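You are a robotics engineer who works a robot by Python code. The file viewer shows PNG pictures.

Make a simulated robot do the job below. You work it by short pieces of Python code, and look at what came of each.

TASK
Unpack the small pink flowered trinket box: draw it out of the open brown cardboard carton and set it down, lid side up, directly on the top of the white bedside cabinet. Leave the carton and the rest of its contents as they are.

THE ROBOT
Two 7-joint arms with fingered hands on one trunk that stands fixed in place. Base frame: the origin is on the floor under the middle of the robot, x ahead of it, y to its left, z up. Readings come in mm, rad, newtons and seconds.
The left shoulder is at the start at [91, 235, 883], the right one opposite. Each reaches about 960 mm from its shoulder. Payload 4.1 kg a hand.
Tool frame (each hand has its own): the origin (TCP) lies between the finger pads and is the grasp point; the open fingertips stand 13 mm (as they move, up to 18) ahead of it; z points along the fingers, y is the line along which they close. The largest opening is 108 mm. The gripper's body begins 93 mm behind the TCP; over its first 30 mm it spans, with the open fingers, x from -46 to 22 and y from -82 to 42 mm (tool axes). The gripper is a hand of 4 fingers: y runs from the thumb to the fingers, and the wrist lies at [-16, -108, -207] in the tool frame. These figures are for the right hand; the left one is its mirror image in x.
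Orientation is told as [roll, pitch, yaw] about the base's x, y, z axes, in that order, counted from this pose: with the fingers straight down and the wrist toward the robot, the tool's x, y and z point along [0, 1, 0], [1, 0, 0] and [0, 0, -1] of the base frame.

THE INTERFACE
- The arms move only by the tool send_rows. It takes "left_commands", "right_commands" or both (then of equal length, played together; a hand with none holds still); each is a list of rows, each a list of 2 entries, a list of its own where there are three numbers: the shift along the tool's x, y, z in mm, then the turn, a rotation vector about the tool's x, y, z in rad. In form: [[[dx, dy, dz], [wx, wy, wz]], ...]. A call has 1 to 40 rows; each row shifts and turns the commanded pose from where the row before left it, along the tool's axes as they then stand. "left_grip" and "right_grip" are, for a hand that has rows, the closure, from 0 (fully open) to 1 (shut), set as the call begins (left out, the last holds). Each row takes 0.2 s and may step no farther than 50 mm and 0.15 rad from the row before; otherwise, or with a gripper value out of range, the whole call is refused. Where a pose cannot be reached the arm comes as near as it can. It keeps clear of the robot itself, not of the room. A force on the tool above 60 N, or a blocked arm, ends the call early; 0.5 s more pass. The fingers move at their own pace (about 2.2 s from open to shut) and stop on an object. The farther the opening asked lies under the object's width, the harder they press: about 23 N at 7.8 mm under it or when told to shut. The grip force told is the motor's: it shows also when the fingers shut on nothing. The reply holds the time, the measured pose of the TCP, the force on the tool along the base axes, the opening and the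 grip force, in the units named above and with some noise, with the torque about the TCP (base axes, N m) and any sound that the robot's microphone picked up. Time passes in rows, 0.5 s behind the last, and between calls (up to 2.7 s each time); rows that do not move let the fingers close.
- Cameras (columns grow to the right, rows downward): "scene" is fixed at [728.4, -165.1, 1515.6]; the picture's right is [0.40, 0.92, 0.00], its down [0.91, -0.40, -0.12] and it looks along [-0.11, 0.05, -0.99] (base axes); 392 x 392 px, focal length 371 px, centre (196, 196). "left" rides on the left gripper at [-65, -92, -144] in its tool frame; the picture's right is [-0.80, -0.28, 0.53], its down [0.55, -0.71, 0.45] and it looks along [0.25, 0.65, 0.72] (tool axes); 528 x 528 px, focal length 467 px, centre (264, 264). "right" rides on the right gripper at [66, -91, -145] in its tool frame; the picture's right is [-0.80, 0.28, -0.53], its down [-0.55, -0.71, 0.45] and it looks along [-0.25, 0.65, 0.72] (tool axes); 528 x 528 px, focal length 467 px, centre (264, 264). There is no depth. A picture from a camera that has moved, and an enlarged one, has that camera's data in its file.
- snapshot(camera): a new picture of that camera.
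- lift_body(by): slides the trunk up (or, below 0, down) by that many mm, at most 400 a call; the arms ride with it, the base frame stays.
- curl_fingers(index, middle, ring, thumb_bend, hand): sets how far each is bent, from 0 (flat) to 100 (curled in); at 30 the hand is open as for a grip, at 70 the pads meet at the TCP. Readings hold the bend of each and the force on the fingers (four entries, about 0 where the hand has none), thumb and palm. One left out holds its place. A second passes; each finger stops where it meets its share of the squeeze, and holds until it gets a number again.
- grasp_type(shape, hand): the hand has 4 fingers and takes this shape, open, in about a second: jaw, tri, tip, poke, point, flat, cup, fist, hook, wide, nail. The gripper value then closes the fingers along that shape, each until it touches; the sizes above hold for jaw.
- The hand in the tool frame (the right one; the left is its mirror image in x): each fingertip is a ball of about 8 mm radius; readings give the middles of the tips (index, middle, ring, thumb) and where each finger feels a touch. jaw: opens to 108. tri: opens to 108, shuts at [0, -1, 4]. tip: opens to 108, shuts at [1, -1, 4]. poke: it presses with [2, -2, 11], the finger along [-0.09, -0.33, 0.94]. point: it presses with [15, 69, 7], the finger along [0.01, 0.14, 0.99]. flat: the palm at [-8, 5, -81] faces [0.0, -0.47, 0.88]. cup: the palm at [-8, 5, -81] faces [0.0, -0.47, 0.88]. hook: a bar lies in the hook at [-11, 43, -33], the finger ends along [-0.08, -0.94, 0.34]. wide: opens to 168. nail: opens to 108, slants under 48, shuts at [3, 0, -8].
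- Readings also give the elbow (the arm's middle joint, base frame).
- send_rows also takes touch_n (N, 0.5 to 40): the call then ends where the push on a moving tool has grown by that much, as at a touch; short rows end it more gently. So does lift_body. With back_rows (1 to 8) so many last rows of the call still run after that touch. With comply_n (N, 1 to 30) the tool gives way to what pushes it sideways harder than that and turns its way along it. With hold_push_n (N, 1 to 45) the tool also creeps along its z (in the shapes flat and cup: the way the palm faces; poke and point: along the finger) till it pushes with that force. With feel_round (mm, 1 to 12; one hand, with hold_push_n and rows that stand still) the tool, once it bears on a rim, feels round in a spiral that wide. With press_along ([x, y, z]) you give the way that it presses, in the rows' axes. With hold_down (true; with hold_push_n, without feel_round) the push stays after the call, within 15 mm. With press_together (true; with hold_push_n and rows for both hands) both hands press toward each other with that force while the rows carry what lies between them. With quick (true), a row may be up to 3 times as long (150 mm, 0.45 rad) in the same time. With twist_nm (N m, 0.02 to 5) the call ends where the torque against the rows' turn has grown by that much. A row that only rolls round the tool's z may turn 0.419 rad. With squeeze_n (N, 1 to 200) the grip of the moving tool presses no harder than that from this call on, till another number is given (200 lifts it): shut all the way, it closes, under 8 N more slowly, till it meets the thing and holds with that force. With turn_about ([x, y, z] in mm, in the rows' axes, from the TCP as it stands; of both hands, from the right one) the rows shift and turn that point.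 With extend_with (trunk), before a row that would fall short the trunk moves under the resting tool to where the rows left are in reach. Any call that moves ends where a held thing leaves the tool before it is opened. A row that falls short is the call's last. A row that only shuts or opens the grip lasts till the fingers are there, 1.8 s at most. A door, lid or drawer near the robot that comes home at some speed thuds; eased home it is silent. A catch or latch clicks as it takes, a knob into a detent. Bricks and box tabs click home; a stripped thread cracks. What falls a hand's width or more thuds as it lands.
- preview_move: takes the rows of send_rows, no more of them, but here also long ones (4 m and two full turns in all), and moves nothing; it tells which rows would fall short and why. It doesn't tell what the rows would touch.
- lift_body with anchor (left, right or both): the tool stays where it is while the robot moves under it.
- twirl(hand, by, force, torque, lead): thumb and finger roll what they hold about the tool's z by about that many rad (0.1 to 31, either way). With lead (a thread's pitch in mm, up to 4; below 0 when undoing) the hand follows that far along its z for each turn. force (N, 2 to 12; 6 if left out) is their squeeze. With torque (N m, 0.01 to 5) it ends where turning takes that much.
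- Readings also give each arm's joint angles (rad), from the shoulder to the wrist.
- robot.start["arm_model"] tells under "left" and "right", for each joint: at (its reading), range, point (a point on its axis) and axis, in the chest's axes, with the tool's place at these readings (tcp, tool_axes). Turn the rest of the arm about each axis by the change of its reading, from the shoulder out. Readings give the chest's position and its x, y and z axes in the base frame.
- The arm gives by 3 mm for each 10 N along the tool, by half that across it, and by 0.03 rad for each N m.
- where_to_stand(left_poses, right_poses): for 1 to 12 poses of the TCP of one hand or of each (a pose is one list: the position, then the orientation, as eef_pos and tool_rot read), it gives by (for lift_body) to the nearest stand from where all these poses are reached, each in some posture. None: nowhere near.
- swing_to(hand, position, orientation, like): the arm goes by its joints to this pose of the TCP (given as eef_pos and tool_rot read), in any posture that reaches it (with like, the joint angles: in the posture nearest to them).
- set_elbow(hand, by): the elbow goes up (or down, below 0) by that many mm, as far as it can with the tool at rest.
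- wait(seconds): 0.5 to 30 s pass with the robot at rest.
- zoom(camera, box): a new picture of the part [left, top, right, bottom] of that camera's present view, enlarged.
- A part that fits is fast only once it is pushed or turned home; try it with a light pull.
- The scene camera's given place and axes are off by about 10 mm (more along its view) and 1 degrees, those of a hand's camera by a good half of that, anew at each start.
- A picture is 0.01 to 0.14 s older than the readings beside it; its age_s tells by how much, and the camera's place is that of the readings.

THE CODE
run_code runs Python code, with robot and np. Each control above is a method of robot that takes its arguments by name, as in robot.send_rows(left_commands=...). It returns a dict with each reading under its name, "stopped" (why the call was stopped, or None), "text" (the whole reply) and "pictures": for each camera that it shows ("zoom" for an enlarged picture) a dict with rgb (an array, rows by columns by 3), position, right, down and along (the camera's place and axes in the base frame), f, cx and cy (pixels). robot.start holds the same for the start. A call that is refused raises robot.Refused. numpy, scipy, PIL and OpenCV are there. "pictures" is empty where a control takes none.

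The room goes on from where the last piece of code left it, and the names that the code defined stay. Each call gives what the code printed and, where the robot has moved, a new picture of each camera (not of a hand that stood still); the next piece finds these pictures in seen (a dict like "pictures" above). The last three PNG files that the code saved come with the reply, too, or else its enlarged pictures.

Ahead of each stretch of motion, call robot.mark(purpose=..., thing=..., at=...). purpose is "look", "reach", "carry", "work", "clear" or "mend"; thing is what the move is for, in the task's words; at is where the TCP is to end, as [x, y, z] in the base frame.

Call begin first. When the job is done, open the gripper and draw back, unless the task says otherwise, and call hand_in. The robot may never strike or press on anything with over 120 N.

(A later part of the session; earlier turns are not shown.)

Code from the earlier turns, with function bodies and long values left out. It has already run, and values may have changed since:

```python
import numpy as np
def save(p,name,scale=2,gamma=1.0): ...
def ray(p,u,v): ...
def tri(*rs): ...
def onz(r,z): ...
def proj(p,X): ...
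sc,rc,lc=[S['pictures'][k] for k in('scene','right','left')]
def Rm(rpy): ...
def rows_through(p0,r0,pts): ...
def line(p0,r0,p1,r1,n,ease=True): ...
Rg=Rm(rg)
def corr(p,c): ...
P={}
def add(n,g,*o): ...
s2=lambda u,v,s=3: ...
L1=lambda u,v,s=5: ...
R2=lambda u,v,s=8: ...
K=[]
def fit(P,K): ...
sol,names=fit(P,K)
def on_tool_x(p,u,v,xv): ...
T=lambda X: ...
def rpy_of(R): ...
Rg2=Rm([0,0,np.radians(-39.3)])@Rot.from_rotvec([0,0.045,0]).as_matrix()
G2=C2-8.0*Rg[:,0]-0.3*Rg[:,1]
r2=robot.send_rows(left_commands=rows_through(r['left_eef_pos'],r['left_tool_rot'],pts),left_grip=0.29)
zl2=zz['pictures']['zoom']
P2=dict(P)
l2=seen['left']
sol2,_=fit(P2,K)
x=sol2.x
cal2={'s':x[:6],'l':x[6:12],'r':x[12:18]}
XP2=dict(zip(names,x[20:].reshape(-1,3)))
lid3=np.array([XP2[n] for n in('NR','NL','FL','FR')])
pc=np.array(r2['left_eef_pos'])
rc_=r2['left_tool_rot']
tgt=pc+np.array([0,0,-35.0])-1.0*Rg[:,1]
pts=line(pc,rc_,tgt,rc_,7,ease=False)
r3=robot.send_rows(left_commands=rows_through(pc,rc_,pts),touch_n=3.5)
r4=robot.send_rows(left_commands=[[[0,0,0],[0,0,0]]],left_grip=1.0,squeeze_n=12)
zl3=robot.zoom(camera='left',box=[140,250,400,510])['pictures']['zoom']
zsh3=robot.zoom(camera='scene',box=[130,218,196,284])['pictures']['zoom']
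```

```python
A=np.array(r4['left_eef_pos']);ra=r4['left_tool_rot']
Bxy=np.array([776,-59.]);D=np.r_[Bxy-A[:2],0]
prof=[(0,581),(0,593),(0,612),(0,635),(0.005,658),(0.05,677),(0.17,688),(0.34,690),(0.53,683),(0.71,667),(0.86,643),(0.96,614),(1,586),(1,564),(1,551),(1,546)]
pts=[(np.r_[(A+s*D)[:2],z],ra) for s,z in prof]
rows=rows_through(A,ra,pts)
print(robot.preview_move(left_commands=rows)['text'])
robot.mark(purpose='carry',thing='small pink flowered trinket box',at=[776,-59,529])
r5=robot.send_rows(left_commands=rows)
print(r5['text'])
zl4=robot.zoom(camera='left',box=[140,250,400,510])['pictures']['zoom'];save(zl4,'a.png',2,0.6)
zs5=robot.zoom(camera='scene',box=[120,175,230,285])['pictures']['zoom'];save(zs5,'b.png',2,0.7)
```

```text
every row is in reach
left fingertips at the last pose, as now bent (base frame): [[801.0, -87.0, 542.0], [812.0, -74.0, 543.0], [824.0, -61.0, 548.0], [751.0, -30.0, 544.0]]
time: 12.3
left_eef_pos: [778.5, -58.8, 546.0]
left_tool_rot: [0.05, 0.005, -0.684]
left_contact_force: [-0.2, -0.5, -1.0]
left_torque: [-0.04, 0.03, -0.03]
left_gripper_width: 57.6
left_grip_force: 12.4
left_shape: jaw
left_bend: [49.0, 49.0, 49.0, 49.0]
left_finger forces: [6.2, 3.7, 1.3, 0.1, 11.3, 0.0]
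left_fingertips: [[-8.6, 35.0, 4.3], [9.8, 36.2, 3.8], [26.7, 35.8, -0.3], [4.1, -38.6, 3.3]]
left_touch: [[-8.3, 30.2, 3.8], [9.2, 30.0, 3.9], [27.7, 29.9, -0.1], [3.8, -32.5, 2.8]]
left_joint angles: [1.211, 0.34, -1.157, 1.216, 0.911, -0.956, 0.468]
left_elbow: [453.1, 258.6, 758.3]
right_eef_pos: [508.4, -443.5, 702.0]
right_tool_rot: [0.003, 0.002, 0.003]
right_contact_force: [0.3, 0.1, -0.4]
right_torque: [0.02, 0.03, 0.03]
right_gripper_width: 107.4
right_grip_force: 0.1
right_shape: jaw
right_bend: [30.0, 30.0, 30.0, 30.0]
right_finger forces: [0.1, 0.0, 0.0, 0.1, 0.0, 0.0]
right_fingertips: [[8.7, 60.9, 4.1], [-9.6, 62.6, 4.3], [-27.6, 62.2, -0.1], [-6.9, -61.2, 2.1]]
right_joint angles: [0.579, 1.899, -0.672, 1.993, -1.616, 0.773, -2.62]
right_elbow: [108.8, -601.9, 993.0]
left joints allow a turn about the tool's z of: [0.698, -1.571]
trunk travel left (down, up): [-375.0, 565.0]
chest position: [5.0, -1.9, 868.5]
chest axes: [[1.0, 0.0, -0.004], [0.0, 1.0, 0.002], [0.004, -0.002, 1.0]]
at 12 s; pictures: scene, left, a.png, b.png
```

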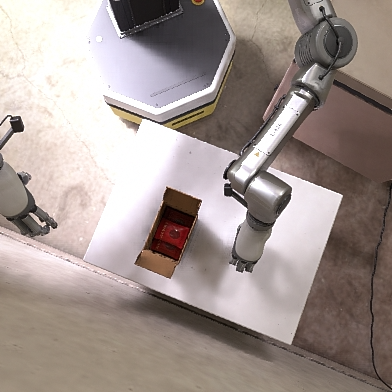

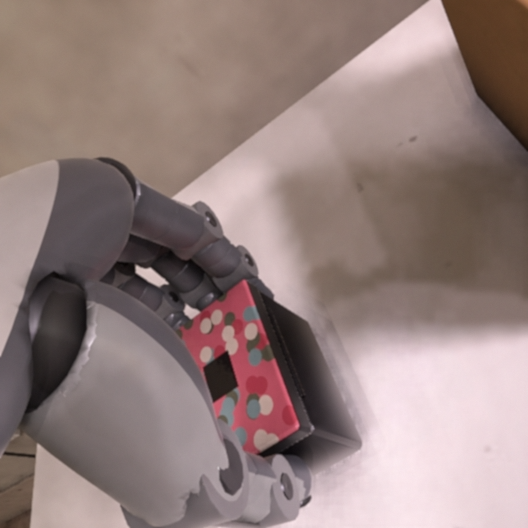

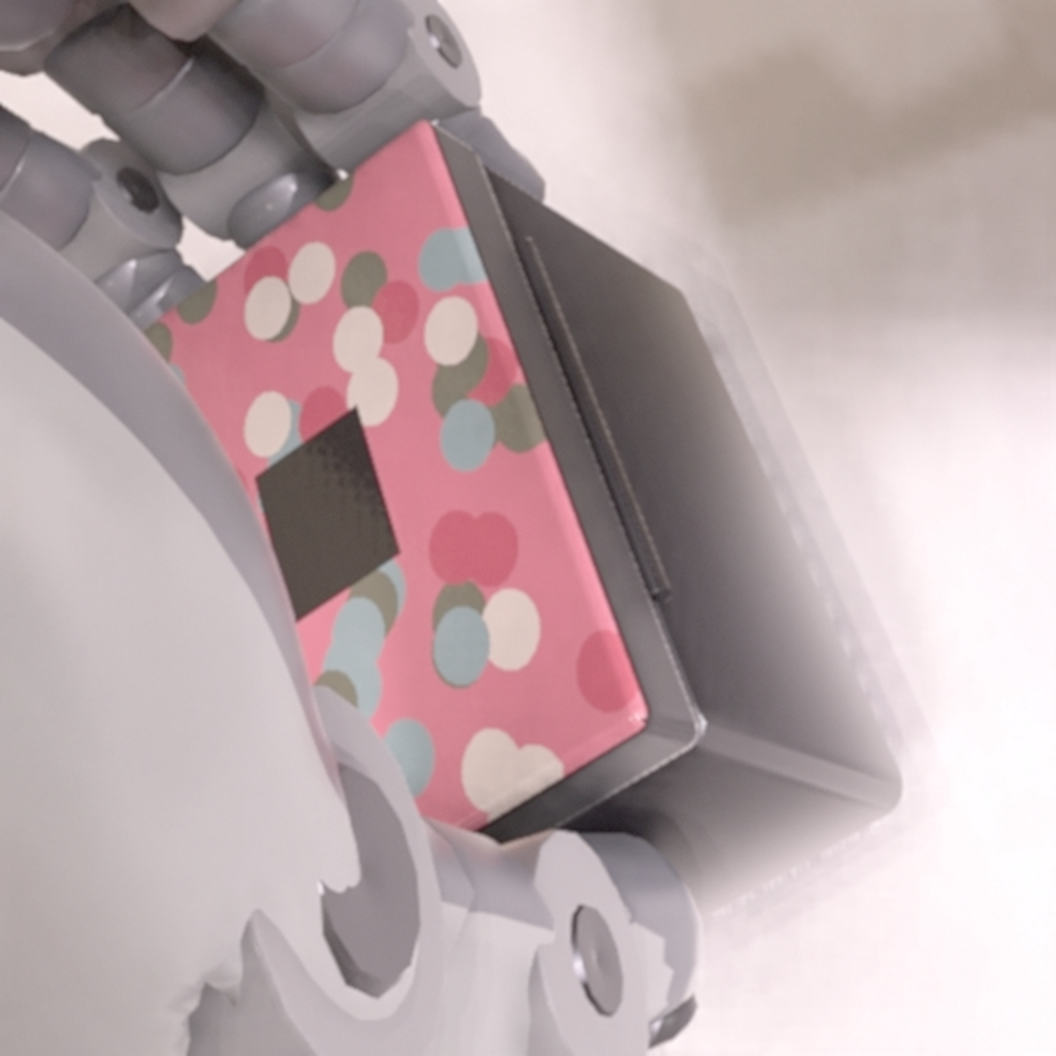

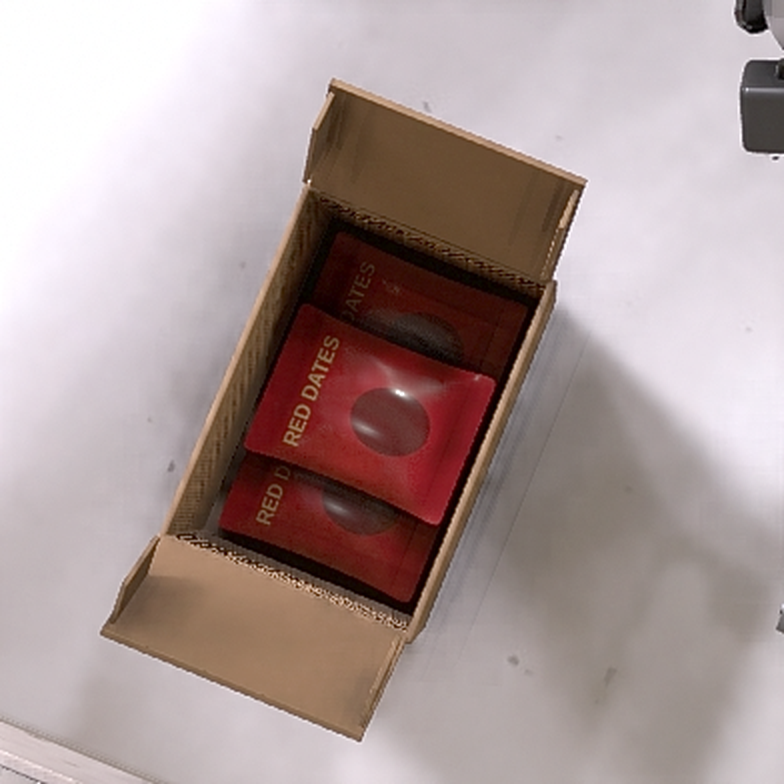

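```python
pc=np.array(r5['left_eef_pos']);rc_=r5['left_tool_rot']
pts=[(pc+[0,0,-d],rc_) for d in (4,8,11,13.5,16,18,20,22,24,26,28,30)]
robot.mark(purpose='carry',thing='small pink flowered trinket box',at=[778,-59,529])
r6=robot.send_rows(left_commands=rows_through(pc,rc_,pts),touch_n=2.5)
print(r6['stopped']);print(r6['text'])
zl5=robot.zoom(camera='left',box=[140,250,400,510])['pictures']['zoom'];save(zl5,'a.png',2,0.8)
```

```text
stopped in row 7 (left hand): the force on the tool changed by as much as was asked; the commanded pose now lies on the row's line, as far along as the tool got
time: 14.1
left_eef_pos: [779.1, -59.3, 532.4]
left_tool_rot: [0.053, 0.007, -0.681]
left_contact_force: [1.1, 0.1, 1.3]
left_torque: [0.01, 0.01, 0.0]
left_gripper_width: 57.6
left_grip_force: 12.1
left_shape: jaw
left_bend: [49.0, 49.0, 49.0, 49.0]
left_finger forces: [6.2, 3.8, 1.4, 0.0, 11.3, 0.0]
left_fingertips: [[-8.6, 35.0, 4.3], [9.8, 36.2, 3.8], [26.7, 35.8, -0.3], [4.1, -38.6, 3.3]]
left_touch: [[-8.3, 30.1, 4.2], [9.7, 29.8, 4.0], [26.7, 29.8, -0.1], [3.4, -33.8, 3.1]]
left_joint angles: [1.196, 0.326, -1.162, 1.192, 0.899, -0.937, 0.459]
left_elbow: [453.1, 254.3, 749.5]
right_eef_pos: [508.4, -443.4, 702.0]
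right_tool_rot: [0.003, 0.002, 0.003]
right_contact_force: [0.2, -0.5, 0.3]
right_torque: [0.0, 0.0, -0.01]
right_gripper_width: 107.4
right_grip_force: 0.0
right_shape: jaw
right_bend: [30.0, 30.0, 30.0, 30.0]
right_finger forces: [0.0, 0.1, 0.1, 0.0, 0.0, 0.1]
right_fingertips: [[8.7, 60.9, 4.1], [-9.6, 62.6, 4.3], [-27.6, 62.2, -0.1], [-6.9, -61.2, 2.1]]
right_joint angles: [0.579, 1.899, -0.672, 1.993, -1.618, 0.773, -2.62]
right_elbow: [107.6, -604.0, 991.1]
left joints allow a turn about the tool's z of: [0.698, -1.571]
trunk travel left (down, up): [-375.0, 565.0]
chest position: [4.8, -1.8, 868.5]
chest axes: [[1.0, 0.0, -0.0038], [0.0, 1.0, 0.002], [0.0038, -0.002, 1.0]]
stopped in row 7 (left hand): the force on the tool changed by as much as was asked; the commanded pose now lies on the row's line, as far along as the tool got
at 14 s; pictures: scene, left, a.png
```

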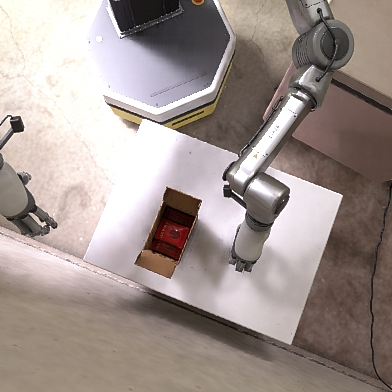

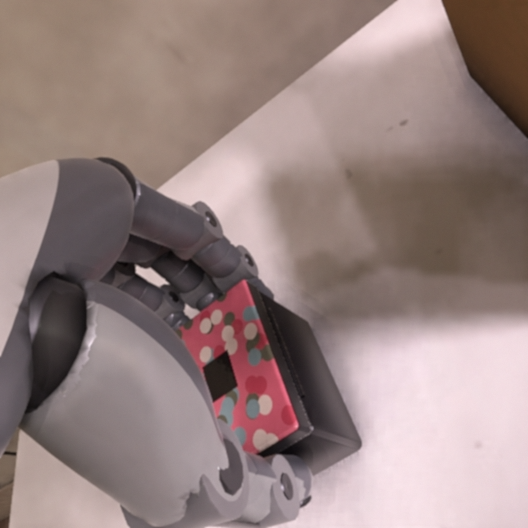

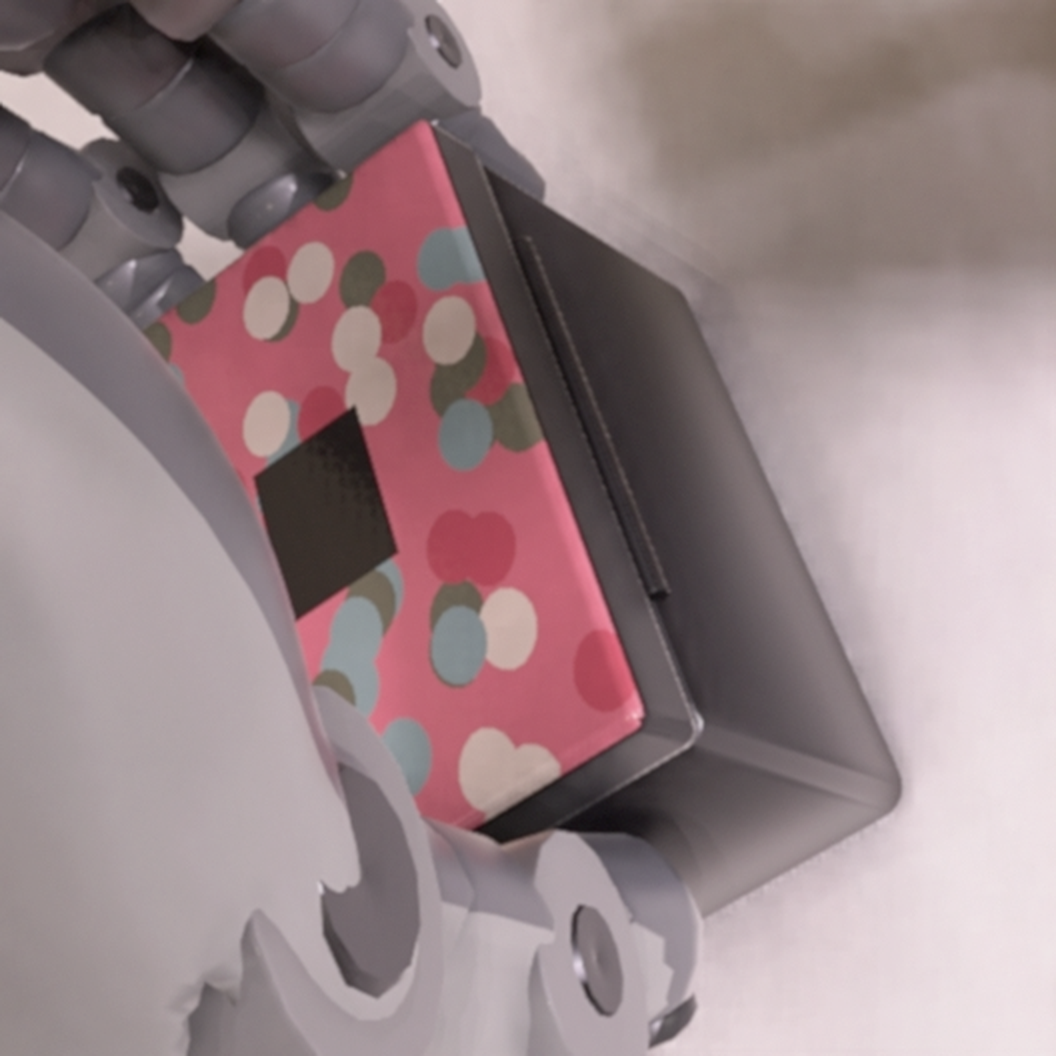

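```python
pc=np.array(r6['left_eef_pos']);rc_=r6['left_tool_rot']
E=np.array([700,15,720.]);D=np.r_[E[:2]-pc[:2],0]
prof=[(0,0),(0,0),(0,0),(0,5),(0,18),(0,40),(0.05,68),(0.2,98),(0.42,128),(0.66,155),(0.86,175),(0.97,185),(1,187.6)]
pts=[(pc+s*D+[0,0,dz],rc_) for s,dz in prof]
rows=rows_through(pc,rc_,pts)
print(robot.preview_move(left_commands=rows)['text'])
robot.mark(purpose='clear',thing='small pink flowered trinket box',at=[700,15,720])
r7=robot.send_rows(left_commands=rows,left_grip=0.0)
print(r7['text'])
zs6=robot.zoom(camera='scene',box=[130,170,290,330])['pictures']['zoom'];save(zs6,'a.png',2,0.8)
u,v=proj(corr(sc,cal2['s']),[783,-53,530]);zs7=robot.zoom(camera='scene',box=[int(u-33),int(v-33),int(u+33),int(v+33)])['pictures']['zoom'];save(zs7,'b.png',2,0.8)
```

```text
every row is in reach
left fingertips at the last pose, as now bent (base frame): [[722.0, -11.0, 714.0], [734.0, 3.0, 715.0], [744.0, 16.0, 720.0], [672.0, 46.0, 716.0]]
time: 18.9
left_eef_pos: [698.7, 18.7, 719.7]
left_tool_rot: [0.053, 0.006, -0.681]
left_contact_force: [0.1, -0.9, -0.6]
left_torque: [0.0, 0.01, 0.02]
left_gripper_width: 105.2
left_grip_force: 0.0
left_shape: jaw
left_bend: [30.0, 30.0, 30.0, 31.0]
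left_finger forces: [0.1, 0.1, 0.0, 0.0, 0.0, 0.0]
left_fingertips: [[-8.8, 61.0, 4.3], [8.9, 62.6, 4.0], [28.3, 62.1, -0.3], [8.1, -62.1, 0.5]]
left_joint angles: [1.278, 0.682, -0.981, 1.789, 1.056, -1.293, 0.618]
left_elbow: [446.9, 373.1, 832.0]
right_eef_pos: [508.4, -443.3, 702.0]
right_tool_rot: [0.003, 0.002, 0.003]
right_contact_force: [0.4, 0.5, 0.2]
right_torque: [-0.01, 0.0, -0.01]
right_gripper_width: 107.4
right_grip_force: 0.1
right_shape: jaw
right_bend: [30.0, 30.0, 30.0, 30.0]
right_finger forces: [0.0, 0.1, 0.0, 0.0, 0.1, 0.1]
right_fingertips: [[8.7, 60.9, 4.1], [-9.6, 62.6, 4.3], [-27.6, 62.2, -0.1], [-6.9, -61.2, 2.1]]
right_joint angles: [0.579, 1.899, -0.672, 1.991, -1.616, 0.773, -2.621]
right_elbow: [107.6, -604.0, 991.1]
left joints allow a turn about the tool's z of: [1.92, -2.793]
trunk travel left (down, up): [-375.0, 565.0]
chest position: [4.7, -1.4, 868.3]
chest axes: [[1.0, 0.0001, -0.0037], [-0.0001, 1.0, 0.0015], [0.0037, -0.0015, 1.0]]
at 19 s; pictures: scene, left, a.png, b.png
```

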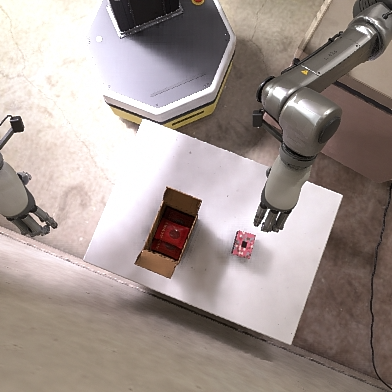

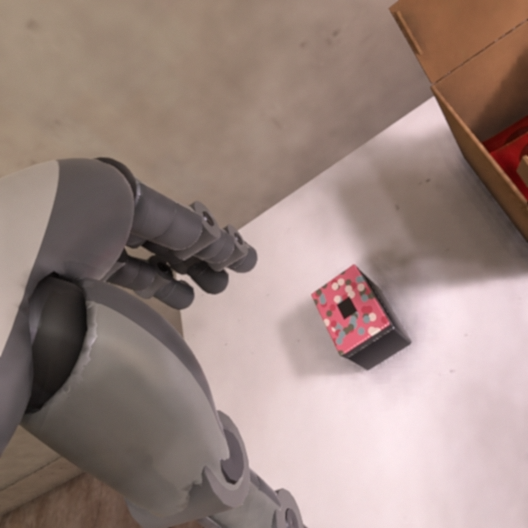

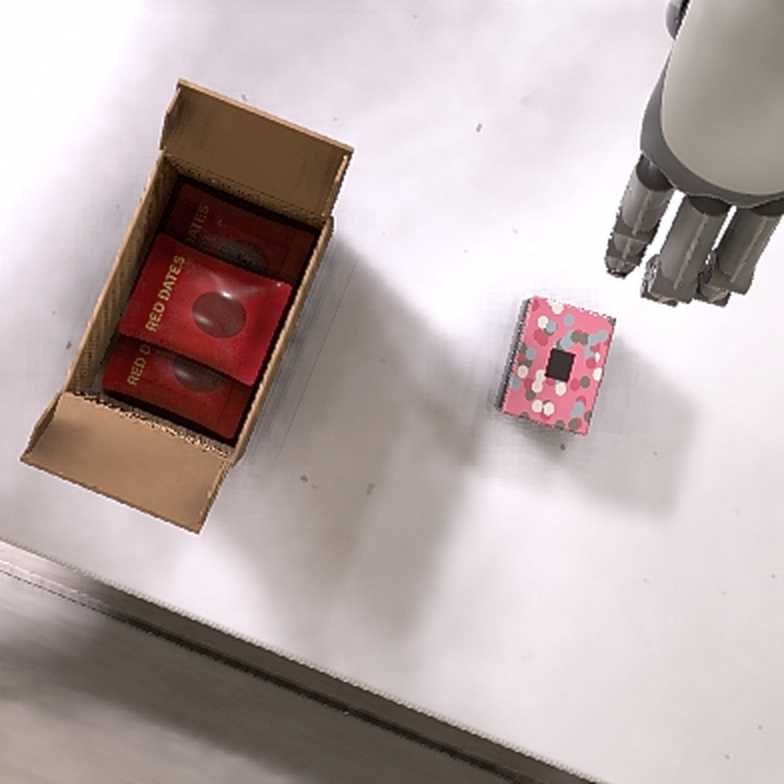

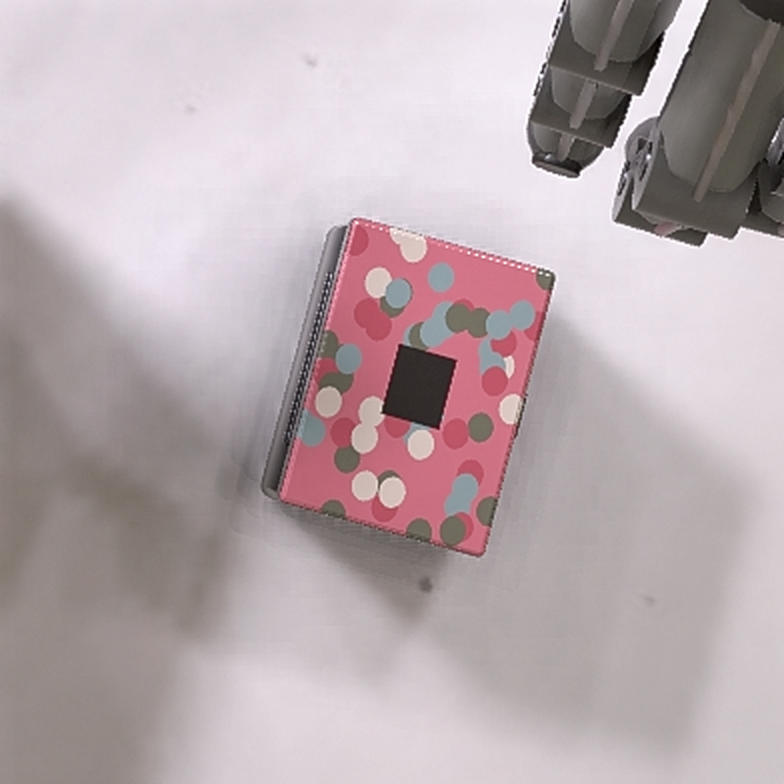

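Request:
hand_in()

```text
Handed in.
```

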